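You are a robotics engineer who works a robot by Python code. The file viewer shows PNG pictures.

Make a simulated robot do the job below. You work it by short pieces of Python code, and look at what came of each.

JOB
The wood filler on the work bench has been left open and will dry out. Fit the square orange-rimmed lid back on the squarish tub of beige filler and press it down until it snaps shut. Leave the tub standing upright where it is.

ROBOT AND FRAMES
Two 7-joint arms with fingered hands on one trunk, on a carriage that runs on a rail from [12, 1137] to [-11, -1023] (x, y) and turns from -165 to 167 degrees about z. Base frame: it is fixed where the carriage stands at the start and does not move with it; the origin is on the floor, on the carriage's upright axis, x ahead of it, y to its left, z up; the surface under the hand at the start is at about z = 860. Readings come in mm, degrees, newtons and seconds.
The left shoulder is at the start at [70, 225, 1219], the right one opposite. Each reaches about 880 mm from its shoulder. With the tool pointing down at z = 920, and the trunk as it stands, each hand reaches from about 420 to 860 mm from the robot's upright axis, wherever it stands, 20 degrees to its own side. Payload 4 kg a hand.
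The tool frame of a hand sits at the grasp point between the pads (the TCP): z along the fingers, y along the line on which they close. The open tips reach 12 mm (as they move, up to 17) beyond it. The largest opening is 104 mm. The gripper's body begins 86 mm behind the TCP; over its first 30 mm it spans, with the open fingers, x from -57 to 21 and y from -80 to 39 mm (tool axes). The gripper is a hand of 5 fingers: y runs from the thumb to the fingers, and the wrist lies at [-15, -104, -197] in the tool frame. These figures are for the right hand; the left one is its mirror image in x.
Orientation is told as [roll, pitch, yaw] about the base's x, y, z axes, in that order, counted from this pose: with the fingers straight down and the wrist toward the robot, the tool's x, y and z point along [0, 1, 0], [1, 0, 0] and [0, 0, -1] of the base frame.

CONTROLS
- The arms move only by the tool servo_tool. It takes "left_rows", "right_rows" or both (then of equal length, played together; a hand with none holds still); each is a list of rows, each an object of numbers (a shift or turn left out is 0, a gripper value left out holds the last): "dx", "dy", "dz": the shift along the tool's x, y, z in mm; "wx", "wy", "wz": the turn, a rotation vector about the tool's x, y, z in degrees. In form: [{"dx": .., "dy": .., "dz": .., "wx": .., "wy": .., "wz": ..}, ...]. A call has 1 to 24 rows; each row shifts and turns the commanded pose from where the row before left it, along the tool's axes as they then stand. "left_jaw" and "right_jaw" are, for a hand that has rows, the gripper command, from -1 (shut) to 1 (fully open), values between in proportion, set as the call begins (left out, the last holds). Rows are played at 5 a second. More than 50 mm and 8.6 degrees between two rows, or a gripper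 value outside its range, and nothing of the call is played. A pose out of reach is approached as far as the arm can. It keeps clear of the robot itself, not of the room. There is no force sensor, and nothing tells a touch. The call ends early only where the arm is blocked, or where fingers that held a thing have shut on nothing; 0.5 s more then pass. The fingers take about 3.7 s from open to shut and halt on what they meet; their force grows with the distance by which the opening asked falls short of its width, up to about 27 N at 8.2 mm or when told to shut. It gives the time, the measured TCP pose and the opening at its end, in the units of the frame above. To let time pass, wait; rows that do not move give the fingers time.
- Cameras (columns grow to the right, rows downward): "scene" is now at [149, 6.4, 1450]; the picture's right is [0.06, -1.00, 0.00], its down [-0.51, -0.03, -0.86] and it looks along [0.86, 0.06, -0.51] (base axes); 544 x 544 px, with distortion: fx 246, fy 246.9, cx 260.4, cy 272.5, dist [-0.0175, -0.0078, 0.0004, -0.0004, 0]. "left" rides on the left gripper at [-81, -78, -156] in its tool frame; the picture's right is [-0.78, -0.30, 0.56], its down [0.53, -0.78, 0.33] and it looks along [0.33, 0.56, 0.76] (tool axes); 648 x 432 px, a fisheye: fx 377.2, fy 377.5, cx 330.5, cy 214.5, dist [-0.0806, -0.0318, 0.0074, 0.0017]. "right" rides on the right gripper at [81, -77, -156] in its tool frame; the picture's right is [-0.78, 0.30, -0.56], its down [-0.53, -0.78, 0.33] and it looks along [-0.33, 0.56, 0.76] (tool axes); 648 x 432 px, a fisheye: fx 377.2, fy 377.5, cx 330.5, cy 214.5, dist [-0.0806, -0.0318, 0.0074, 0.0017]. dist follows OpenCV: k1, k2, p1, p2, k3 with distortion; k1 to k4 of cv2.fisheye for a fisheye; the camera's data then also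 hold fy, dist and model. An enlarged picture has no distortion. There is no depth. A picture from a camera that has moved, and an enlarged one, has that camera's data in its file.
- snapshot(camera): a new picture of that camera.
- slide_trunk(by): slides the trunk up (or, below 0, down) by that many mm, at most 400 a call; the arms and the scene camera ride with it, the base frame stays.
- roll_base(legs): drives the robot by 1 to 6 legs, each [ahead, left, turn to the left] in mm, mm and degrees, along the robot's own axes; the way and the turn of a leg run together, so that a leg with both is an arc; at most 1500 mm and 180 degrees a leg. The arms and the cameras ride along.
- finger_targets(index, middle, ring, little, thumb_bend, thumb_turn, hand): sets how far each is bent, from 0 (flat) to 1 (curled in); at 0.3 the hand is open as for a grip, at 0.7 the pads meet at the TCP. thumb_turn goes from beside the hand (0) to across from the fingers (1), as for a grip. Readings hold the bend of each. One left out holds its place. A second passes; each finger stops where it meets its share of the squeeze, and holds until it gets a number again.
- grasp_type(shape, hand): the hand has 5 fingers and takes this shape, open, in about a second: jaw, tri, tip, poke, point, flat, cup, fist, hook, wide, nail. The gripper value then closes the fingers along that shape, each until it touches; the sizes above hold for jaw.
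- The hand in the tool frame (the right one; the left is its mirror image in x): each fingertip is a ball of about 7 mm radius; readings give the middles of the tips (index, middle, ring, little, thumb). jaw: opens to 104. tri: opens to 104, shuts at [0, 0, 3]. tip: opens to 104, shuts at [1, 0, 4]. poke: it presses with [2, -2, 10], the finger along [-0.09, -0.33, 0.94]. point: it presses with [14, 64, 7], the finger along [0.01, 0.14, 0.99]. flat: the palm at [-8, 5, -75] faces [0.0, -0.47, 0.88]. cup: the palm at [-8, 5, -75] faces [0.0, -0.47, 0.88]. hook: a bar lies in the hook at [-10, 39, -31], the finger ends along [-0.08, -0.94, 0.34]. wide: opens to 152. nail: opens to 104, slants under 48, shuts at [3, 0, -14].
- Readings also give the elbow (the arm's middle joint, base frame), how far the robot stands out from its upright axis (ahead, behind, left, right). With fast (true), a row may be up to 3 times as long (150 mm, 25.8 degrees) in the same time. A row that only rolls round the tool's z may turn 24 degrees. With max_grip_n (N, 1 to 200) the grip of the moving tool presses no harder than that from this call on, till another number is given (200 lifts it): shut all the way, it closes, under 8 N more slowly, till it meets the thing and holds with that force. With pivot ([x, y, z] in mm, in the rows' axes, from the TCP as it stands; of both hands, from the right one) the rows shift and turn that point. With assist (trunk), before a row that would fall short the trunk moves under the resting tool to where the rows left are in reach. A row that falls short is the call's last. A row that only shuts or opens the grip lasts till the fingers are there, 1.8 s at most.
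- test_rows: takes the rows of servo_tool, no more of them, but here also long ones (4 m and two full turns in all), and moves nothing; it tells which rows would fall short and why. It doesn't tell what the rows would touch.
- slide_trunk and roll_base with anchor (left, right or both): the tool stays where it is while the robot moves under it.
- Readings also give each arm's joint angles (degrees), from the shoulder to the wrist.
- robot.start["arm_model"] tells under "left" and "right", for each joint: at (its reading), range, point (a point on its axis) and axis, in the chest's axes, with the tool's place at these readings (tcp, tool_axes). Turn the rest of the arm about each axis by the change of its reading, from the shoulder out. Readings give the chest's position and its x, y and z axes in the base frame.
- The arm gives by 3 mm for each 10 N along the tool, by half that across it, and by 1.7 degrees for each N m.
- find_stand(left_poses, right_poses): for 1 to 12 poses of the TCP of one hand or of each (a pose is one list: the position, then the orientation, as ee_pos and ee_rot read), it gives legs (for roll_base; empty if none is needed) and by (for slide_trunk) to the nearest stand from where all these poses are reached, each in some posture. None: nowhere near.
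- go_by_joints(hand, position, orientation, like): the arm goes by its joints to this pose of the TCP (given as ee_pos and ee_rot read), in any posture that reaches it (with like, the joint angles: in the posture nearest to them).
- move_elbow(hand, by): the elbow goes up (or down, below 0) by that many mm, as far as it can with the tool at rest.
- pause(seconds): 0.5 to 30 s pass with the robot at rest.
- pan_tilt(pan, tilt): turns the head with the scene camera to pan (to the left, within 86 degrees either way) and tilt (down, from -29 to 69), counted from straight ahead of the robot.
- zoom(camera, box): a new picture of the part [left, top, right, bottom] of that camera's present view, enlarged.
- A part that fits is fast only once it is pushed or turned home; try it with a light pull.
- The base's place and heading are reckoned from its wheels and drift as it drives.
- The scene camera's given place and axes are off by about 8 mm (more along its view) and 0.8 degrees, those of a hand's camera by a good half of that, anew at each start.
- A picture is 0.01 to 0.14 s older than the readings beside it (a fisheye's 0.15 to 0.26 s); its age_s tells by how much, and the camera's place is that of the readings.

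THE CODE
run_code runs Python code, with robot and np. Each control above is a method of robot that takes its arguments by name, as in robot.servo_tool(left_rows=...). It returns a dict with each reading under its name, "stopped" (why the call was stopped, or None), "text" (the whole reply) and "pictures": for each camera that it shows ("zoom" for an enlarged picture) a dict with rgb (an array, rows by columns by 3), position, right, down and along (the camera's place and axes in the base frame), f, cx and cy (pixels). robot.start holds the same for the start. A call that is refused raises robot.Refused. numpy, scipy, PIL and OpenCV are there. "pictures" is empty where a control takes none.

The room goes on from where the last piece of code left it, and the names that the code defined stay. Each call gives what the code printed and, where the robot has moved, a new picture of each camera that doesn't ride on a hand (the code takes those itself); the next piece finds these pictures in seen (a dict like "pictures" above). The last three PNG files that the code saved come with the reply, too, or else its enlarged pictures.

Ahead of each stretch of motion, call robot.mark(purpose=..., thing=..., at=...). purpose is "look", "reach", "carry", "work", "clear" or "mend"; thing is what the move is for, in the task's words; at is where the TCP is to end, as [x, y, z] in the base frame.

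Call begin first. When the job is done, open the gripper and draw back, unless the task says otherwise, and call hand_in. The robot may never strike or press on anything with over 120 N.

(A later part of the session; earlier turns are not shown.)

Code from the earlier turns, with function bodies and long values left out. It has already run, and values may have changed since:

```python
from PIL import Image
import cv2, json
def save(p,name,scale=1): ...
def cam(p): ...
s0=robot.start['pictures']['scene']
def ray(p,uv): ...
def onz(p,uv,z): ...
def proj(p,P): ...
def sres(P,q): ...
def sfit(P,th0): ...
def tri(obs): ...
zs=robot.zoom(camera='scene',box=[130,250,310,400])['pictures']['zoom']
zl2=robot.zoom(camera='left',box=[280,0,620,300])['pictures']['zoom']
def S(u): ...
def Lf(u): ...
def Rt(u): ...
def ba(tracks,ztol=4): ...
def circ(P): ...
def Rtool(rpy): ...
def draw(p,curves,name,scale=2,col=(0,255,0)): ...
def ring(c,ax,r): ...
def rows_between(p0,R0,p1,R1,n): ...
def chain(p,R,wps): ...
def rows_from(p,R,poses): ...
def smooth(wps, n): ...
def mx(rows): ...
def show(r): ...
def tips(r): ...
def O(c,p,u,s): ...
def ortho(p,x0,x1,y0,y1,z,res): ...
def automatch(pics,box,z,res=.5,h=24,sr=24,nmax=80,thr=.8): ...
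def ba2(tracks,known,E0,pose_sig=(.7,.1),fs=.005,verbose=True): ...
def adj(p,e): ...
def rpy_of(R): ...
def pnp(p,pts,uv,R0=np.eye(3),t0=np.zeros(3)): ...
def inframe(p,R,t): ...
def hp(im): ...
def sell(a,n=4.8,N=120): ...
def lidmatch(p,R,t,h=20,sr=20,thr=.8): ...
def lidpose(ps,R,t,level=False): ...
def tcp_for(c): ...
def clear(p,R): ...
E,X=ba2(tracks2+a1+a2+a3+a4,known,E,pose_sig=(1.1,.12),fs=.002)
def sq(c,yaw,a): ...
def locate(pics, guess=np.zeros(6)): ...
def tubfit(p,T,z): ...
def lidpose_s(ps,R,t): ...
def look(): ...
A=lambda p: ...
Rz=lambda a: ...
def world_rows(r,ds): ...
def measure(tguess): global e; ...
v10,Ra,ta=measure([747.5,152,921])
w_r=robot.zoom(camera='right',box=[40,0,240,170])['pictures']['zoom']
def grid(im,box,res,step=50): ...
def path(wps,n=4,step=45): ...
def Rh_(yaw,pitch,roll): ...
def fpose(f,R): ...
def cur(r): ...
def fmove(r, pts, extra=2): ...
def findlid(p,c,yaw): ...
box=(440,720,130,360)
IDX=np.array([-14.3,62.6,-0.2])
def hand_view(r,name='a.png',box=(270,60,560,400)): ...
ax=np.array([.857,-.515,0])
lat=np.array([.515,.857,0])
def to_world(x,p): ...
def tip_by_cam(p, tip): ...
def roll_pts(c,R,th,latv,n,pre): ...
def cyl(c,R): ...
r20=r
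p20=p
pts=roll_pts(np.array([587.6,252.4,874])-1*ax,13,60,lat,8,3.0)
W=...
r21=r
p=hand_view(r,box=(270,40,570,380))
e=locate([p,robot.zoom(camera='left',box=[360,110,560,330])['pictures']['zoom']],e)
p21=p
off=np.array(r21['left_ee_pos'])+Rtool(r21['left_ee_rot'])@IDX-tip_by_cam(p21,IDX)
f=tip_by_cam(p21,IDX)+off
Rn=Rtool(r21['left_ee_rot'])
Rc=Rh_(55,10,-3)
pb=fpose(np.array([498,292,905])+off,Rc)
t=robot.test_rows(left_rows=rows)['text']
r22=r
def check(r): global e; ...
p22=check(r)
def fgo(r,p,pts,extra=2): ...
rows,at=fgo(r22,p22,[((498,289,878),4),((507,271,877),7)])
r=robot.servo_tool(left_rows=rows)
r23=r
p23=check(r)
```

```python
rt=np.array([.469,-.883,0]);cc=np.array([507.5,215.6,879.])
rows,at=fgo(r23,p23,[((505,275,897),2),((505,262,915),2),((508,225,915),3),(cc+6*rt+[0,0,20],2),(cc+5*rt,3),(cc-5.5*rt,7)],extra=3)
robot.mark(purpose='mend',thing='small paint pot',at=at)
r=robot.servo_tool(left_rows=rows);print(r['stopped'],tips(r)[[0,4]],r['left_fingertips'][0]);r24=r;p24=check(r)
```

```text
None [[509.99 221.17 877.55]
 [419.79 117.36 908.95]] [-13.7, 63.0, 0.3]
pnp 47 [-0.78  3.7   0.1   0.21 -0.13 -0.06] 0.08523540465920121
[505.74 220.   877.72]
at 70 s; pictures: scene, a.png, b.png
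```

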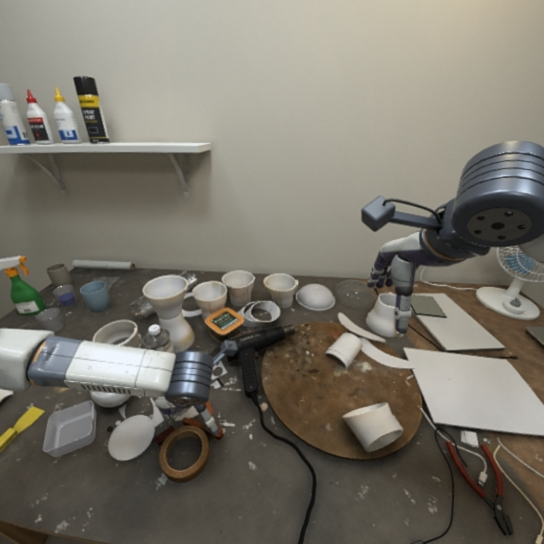

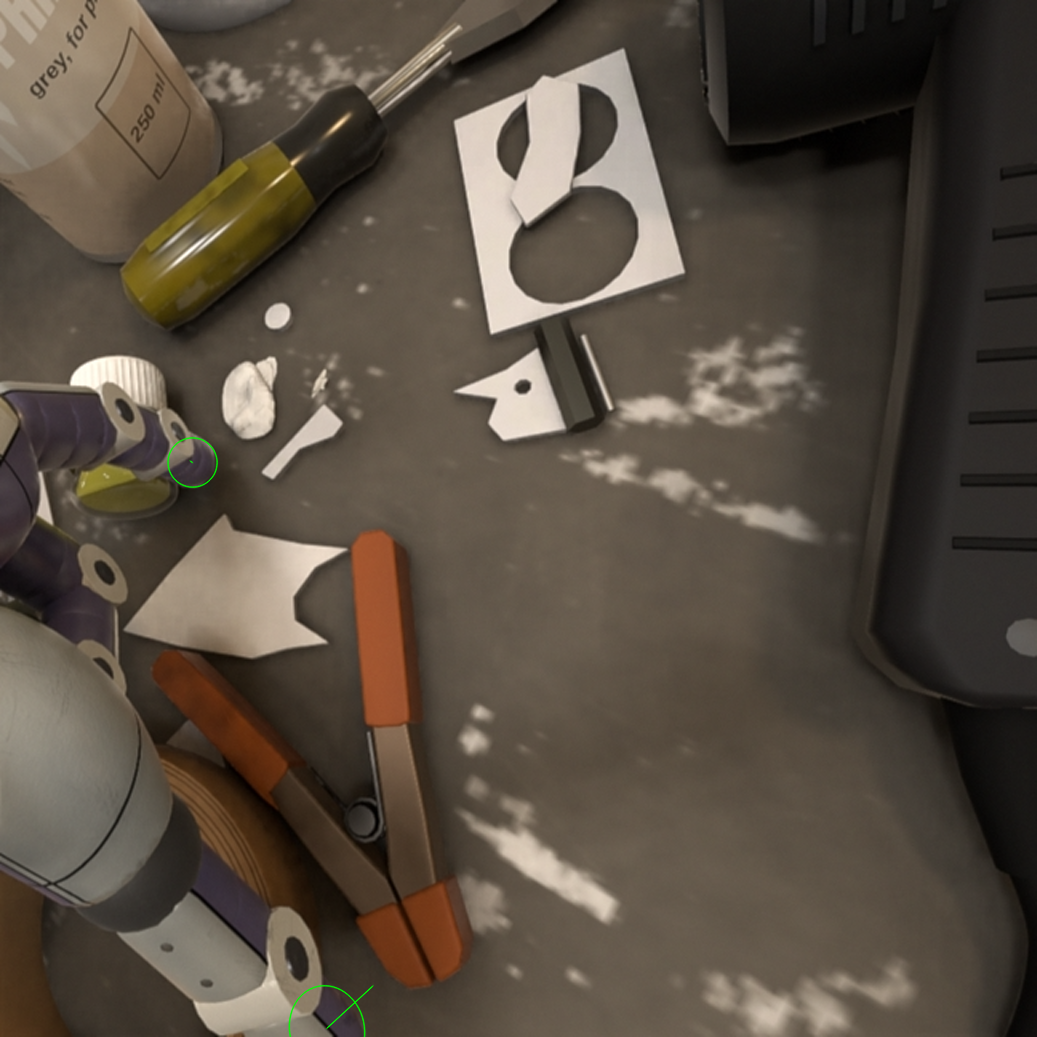

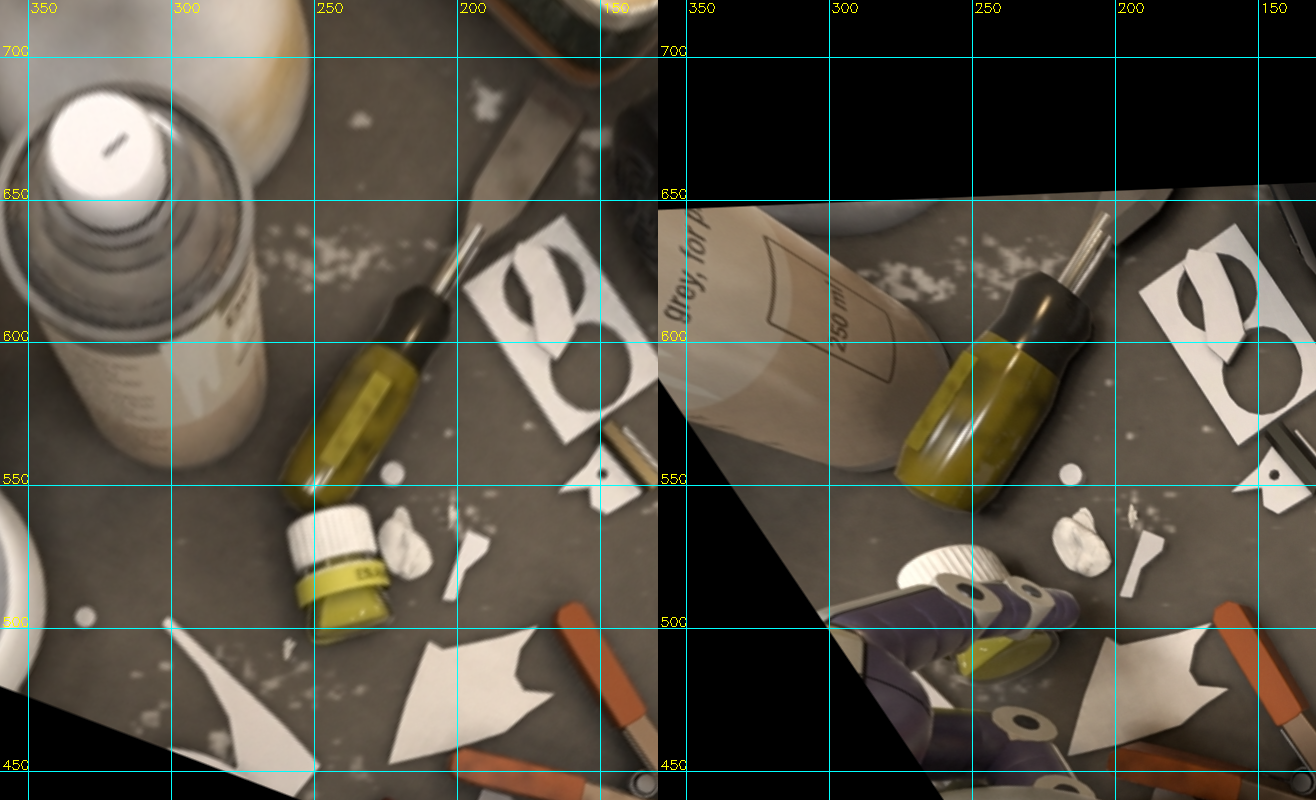

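```python
p0,o0=cur(r24)
rows=path([(p0,o0),(p0+[1,-6,18],o0),(p0+[-2,0,110],o0*[1,.8,.85]),((490,340,1140),(0,0,0))],14)
t=robot.test_rows(left_rows=rows)['text'];print(t,len(rows));assert t.startswith('every')
robot.mark(purpose='clear',thing='tub of beige filler',at=[490,340,1140])
r=robot.servo_tool(left_rows=rows);print(r['stopped'])
r=robot.grasp_type(shape='jaw',hand='left');show(r)
f_s=robot.zoom(camera='scene',box=[130,250,310,400])['pictures']['zoom']
Image.fromarray(np.hstack([zs['rgb'],f_s['rgb']])).resize((1632,816),Image.LANCZOS).save('a.png')
vs=robot.zoom(camera='scene',box=[188,285,268,365])['pictures']['zoom'];findlid(adj(vs,E['s']),[753,156,918],48)
vr=robot.zoom(camera='right',box=[60,15,160,115])['pictures']['zoom'];findlid(adj(vr,E['r']),[753,158,918],48)
vl=robot.zoom(camera='left',box=[410,30,540,150])['pictures']['zoom'];save(vl,'c.png',1.4)
f_l=robot.zoom(camera='left',box=[420,100,600,310])['pictures']['zoom'];e=locate([f_l])
Image.fromarray(np.hstack([grid(ortho(q,*box,879,.35)[0],box,.35) for q in (adj(zl2,E['l']),A(f_l))])).save('b.png')
```

```text
every row is in reach
left fingertips at the last pose, as now bent (base frame): [[553.0, 325.0, 1139.0], [483.0, 349.0, 1197.0], [481.0, 364.0, 1203.0], [480.0, 376.0, 1207.0], [413.0, 338.0, 1147.0]] 14
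None
stopped None
clock 74.1
left_ee_pos [491.3, 337.2, 1139.6]
left_ee_rot [0.2, 0.4, 0.0]
left_grip_width 95.8
left_shape jaw
left_bend [0.31, 0.34, 0.37, 0.43, 0.34, 0.97]
left_fingertips [[-5.8, 57.2, 2.7], [11.6, 53.7, 3.6], [27.6, 49.3, 2.2], [43.5, 45.3, -13.3], [-0.4, -60.2, 1.8]]
left_joint angles [112.0, 78.2, -91.7, 120.4, 79.1, -77.9, 43.3]
left_elbow [153.1, 555.5, 1250.4]
chest position [0.1, -0.6, 1217.9]
n [68] res 0.015 t [754.94 160.1  917.22] rpy [ 0.14 -0.11 50.36]
n [68] res 0.008 t [752.96 160.56 917.23] rpy [ 0.47 -0.03 50.36]
pnp 27 [-0.48 -0.98  1.51  0.01  0.1   0.08] 0.1042111629820397
at 79 s; pictures: scene, a.png, c.png, b.png
```

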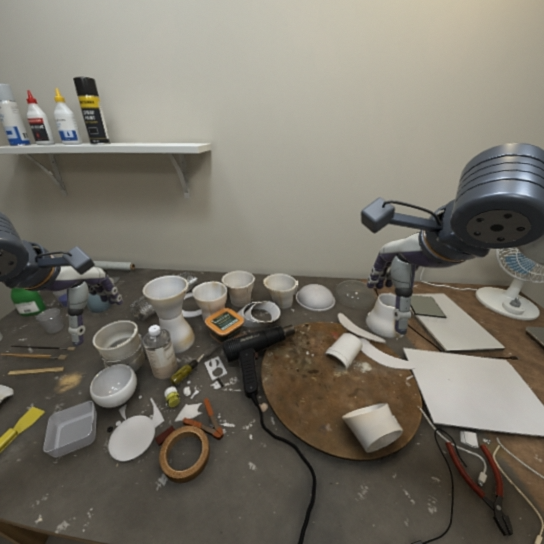

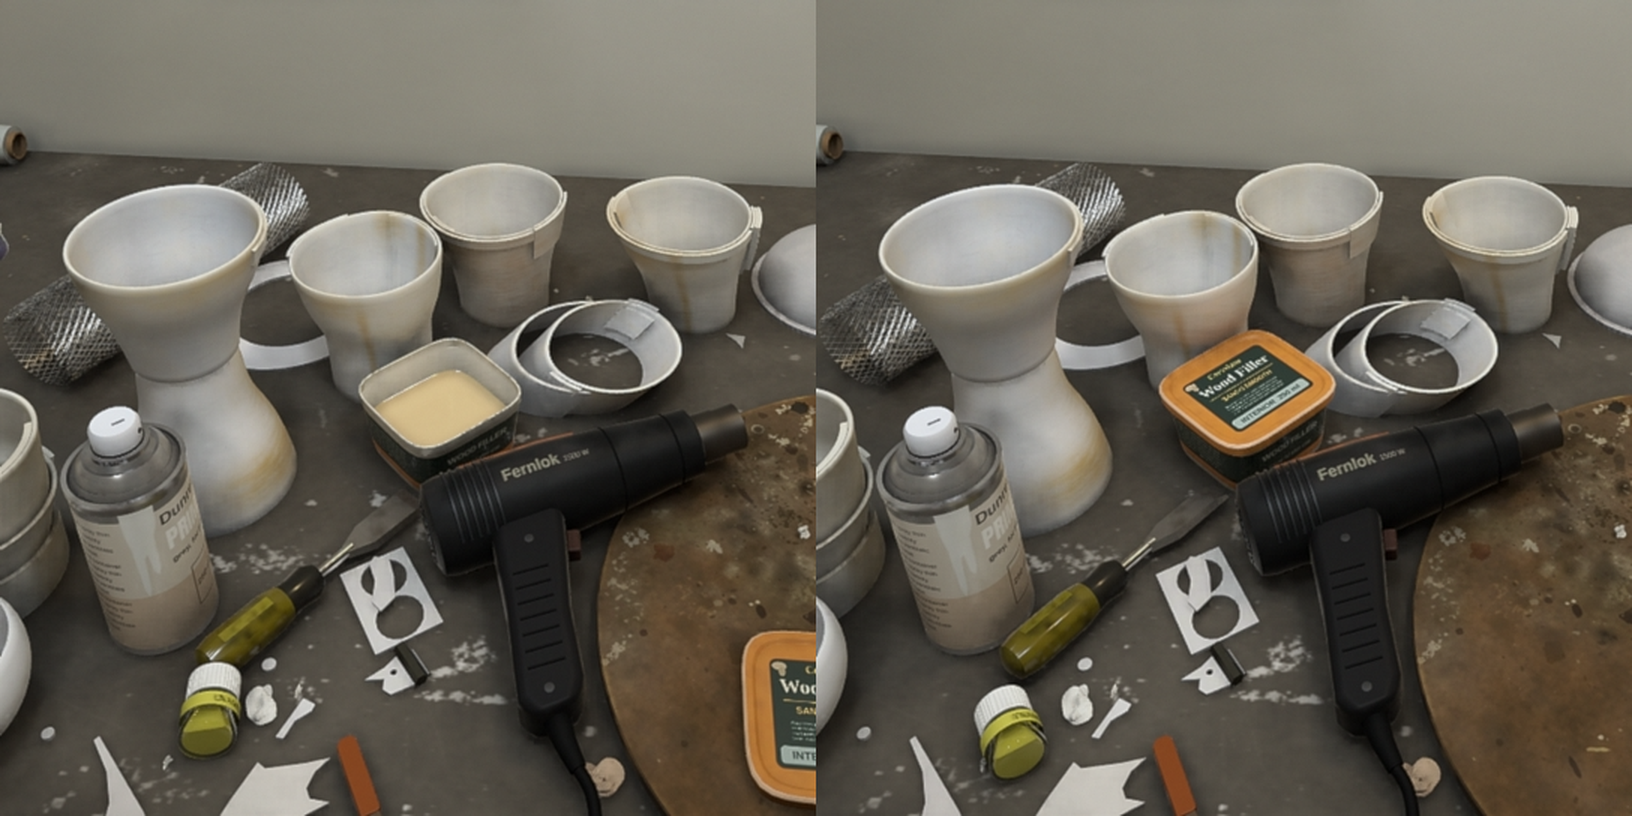

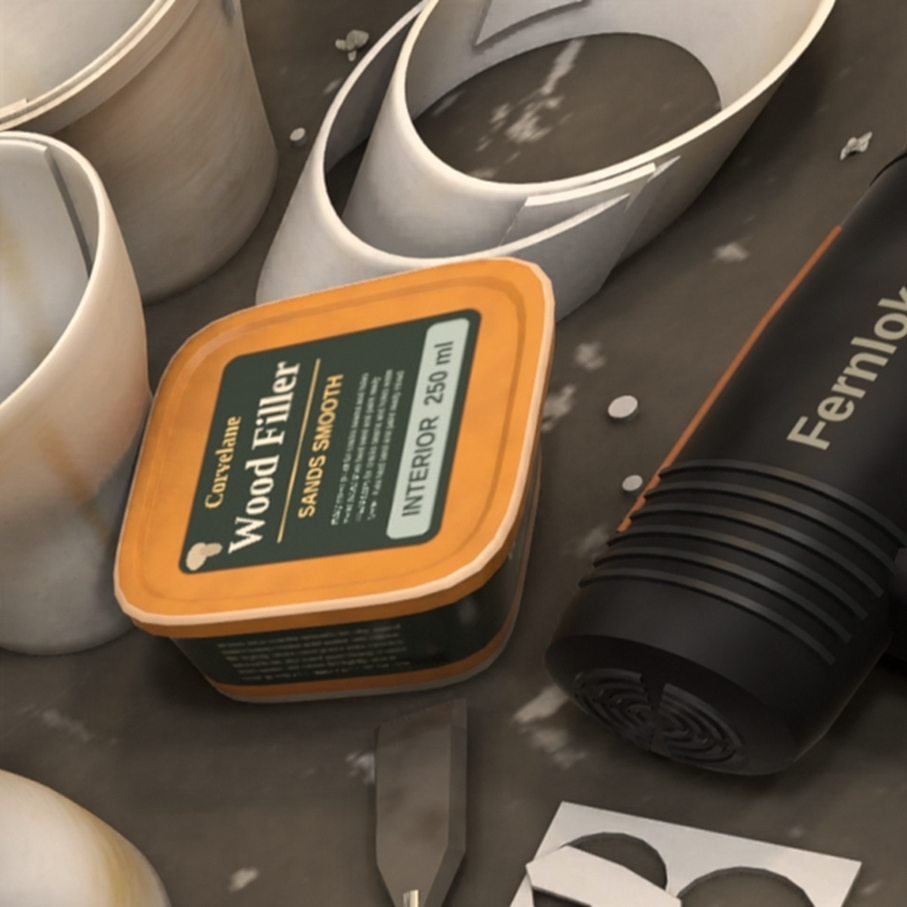

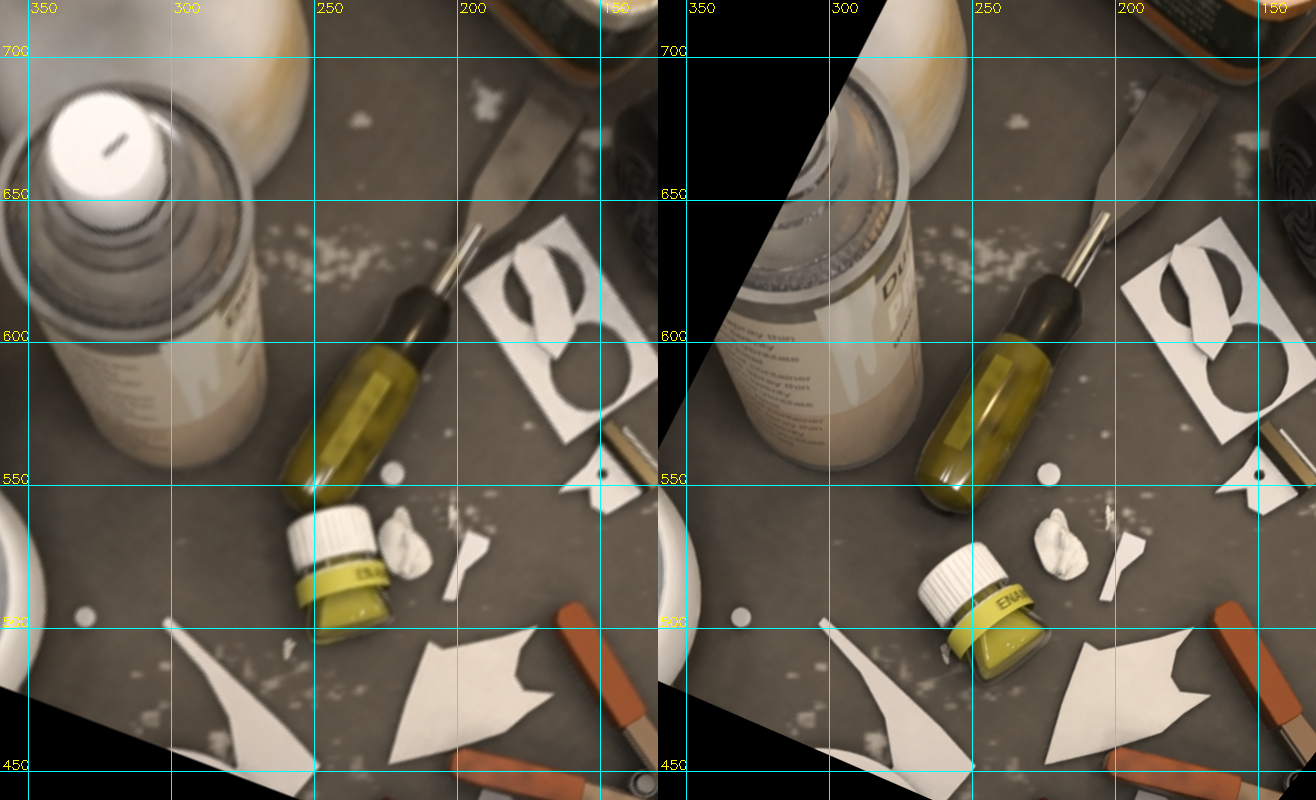

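```python
def face(p,c,yaw):
    R,t=findlid(p,c,yaw);F=R@np.array([[0,0,1],[0,1,0],[-1,0,0.]]).T
    return ortho(inframe(p,F,t+R@[-45.5,0,0]),-50,5,-50,50,0,.2)[0]
ims=[face(adj(v10['r'],E['r']),[751,155,917],45),face(adj(w_r,E['r']),[727,186,917],38),face(adj(vr,E['r']),[753,160,917],50)]
g=[hp(i) for i in ims]
for k in (1,2):
    s=cv2.matchTemplate(g[k][110:200,80:420],g[0][130:180,100:400],cv2.TM_CCOEFF_NORMED);j,i=np.unravel_index(s.argmax(),s.shape);print('tub print against lid, mm (down, across):',(j-20)*.2,(i-20)*.2,s.max())
Image.fromarray(np.vstack(ims)).save('a.png')
def potview(p,c,yaw): return ortho(inframe(p,Rz(yaw),np.array([*c,879.])),-35,35,-30,30,0,.12)[0]
Image.fromarray(np.vstack([np.hstack([potview(adj(zl2,E['l']),(519,241),12),potview(A(f_l),(505,246),34)]),np.hstack([potview(adj(zs,E['s']),(519,241),12),potview(adj(f_s,E['s']),(505,246),34)])])).save('b.png')
now=robot.snapshot(camera='scene')['pictures']['scene']
Image.fromarray(np.clip(cv2.absdiff(cv2.GaussianBlur(now['rgb'],(0,0),1),cv2.GaussianBlur(s0['rgb'],(0,0),1)).astype(int)*3,0,255).astype(np.uint8)).resize((1000,1000)).save('c.png')
```

```text
n [66] res 0.008 t [751.18 155.61 916.54] rpy [ 0.39 -0.18 45.34]
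n [49] res 0.017 t [727.46 186.56 917.22] rpy [ 0.45 -0.04 38.22]
n [68] res 0.008 t [752.96 160.56 917.23] rpy [ 0.47 -0.03 50.36]
tub print against lid, mm (down, across): 0.0 -0.2 0.880389
tub print against lid, mm (down, across): 0.2 0.2 0.9277934
at 81 s; pictures: a.png, b.png, c.png
```

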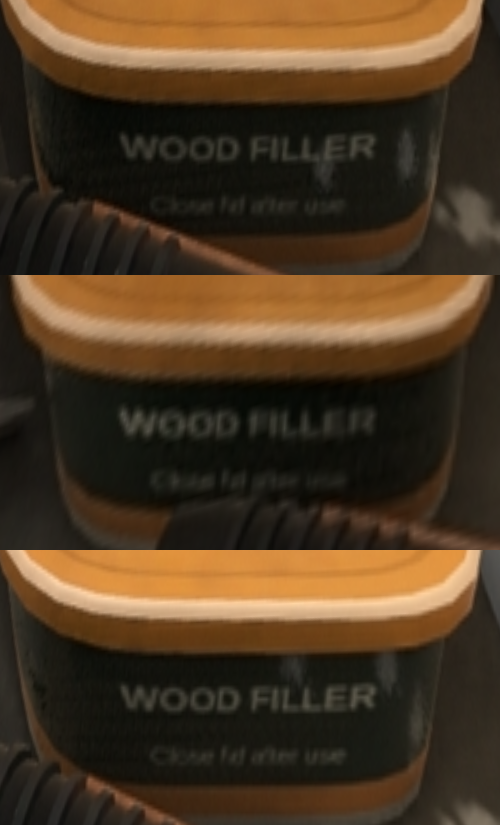

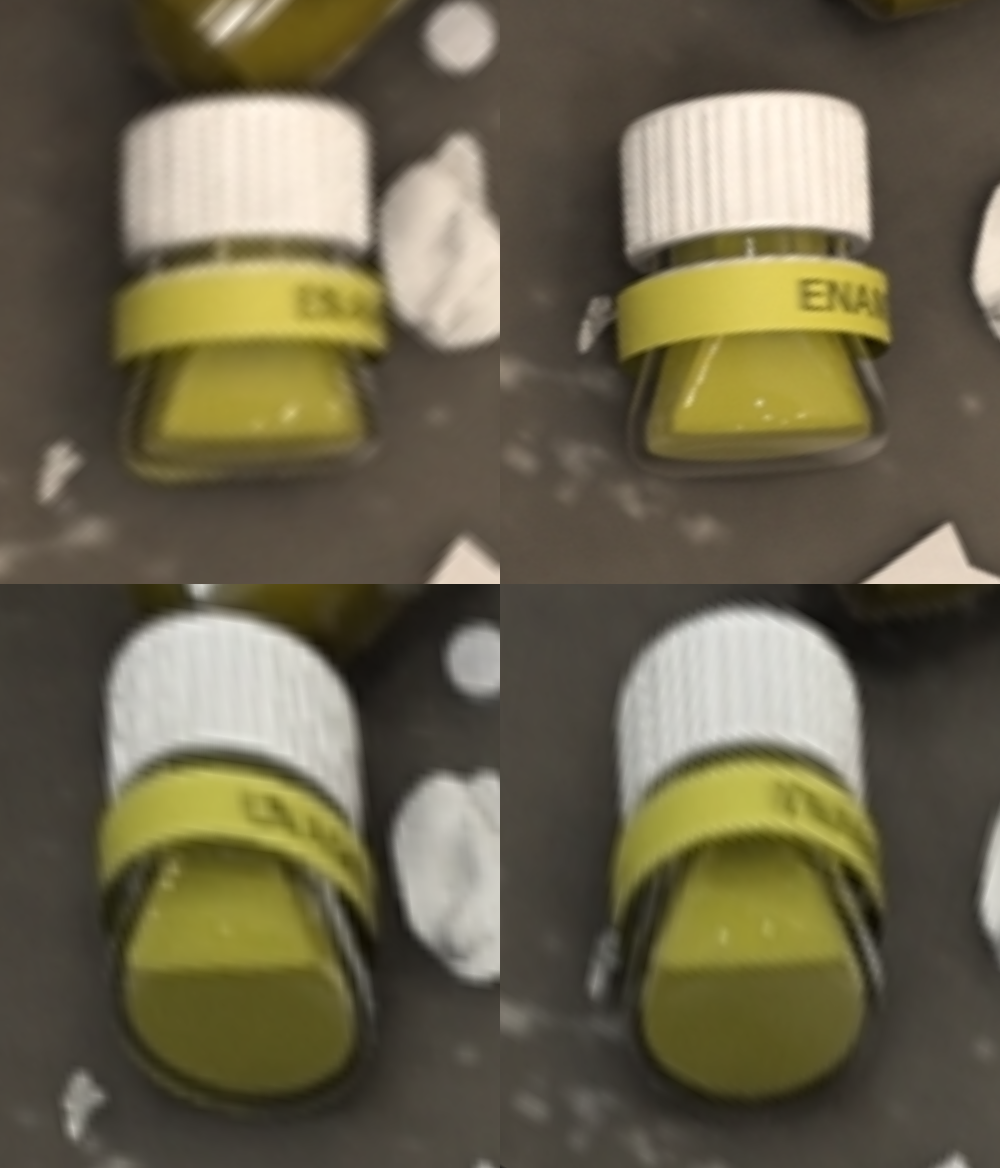

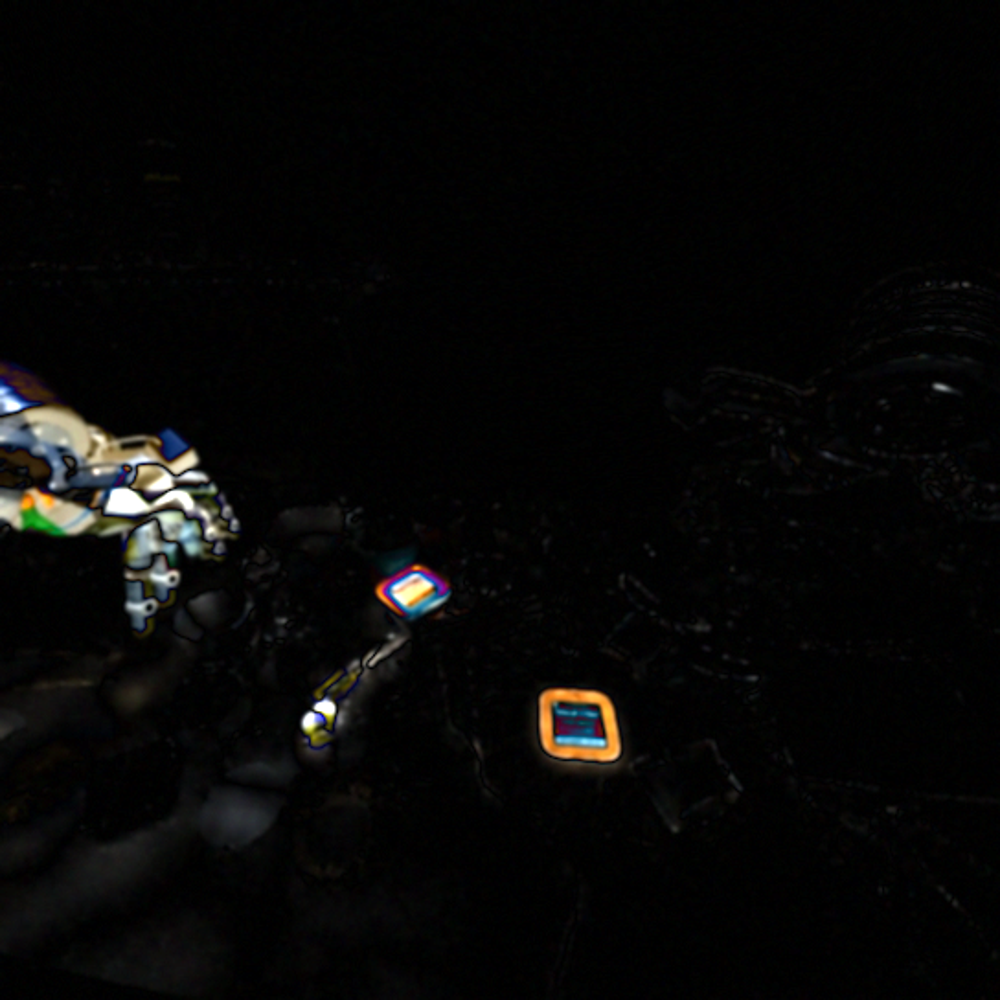

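Request:
hand_in()

```text
Handed in.
```

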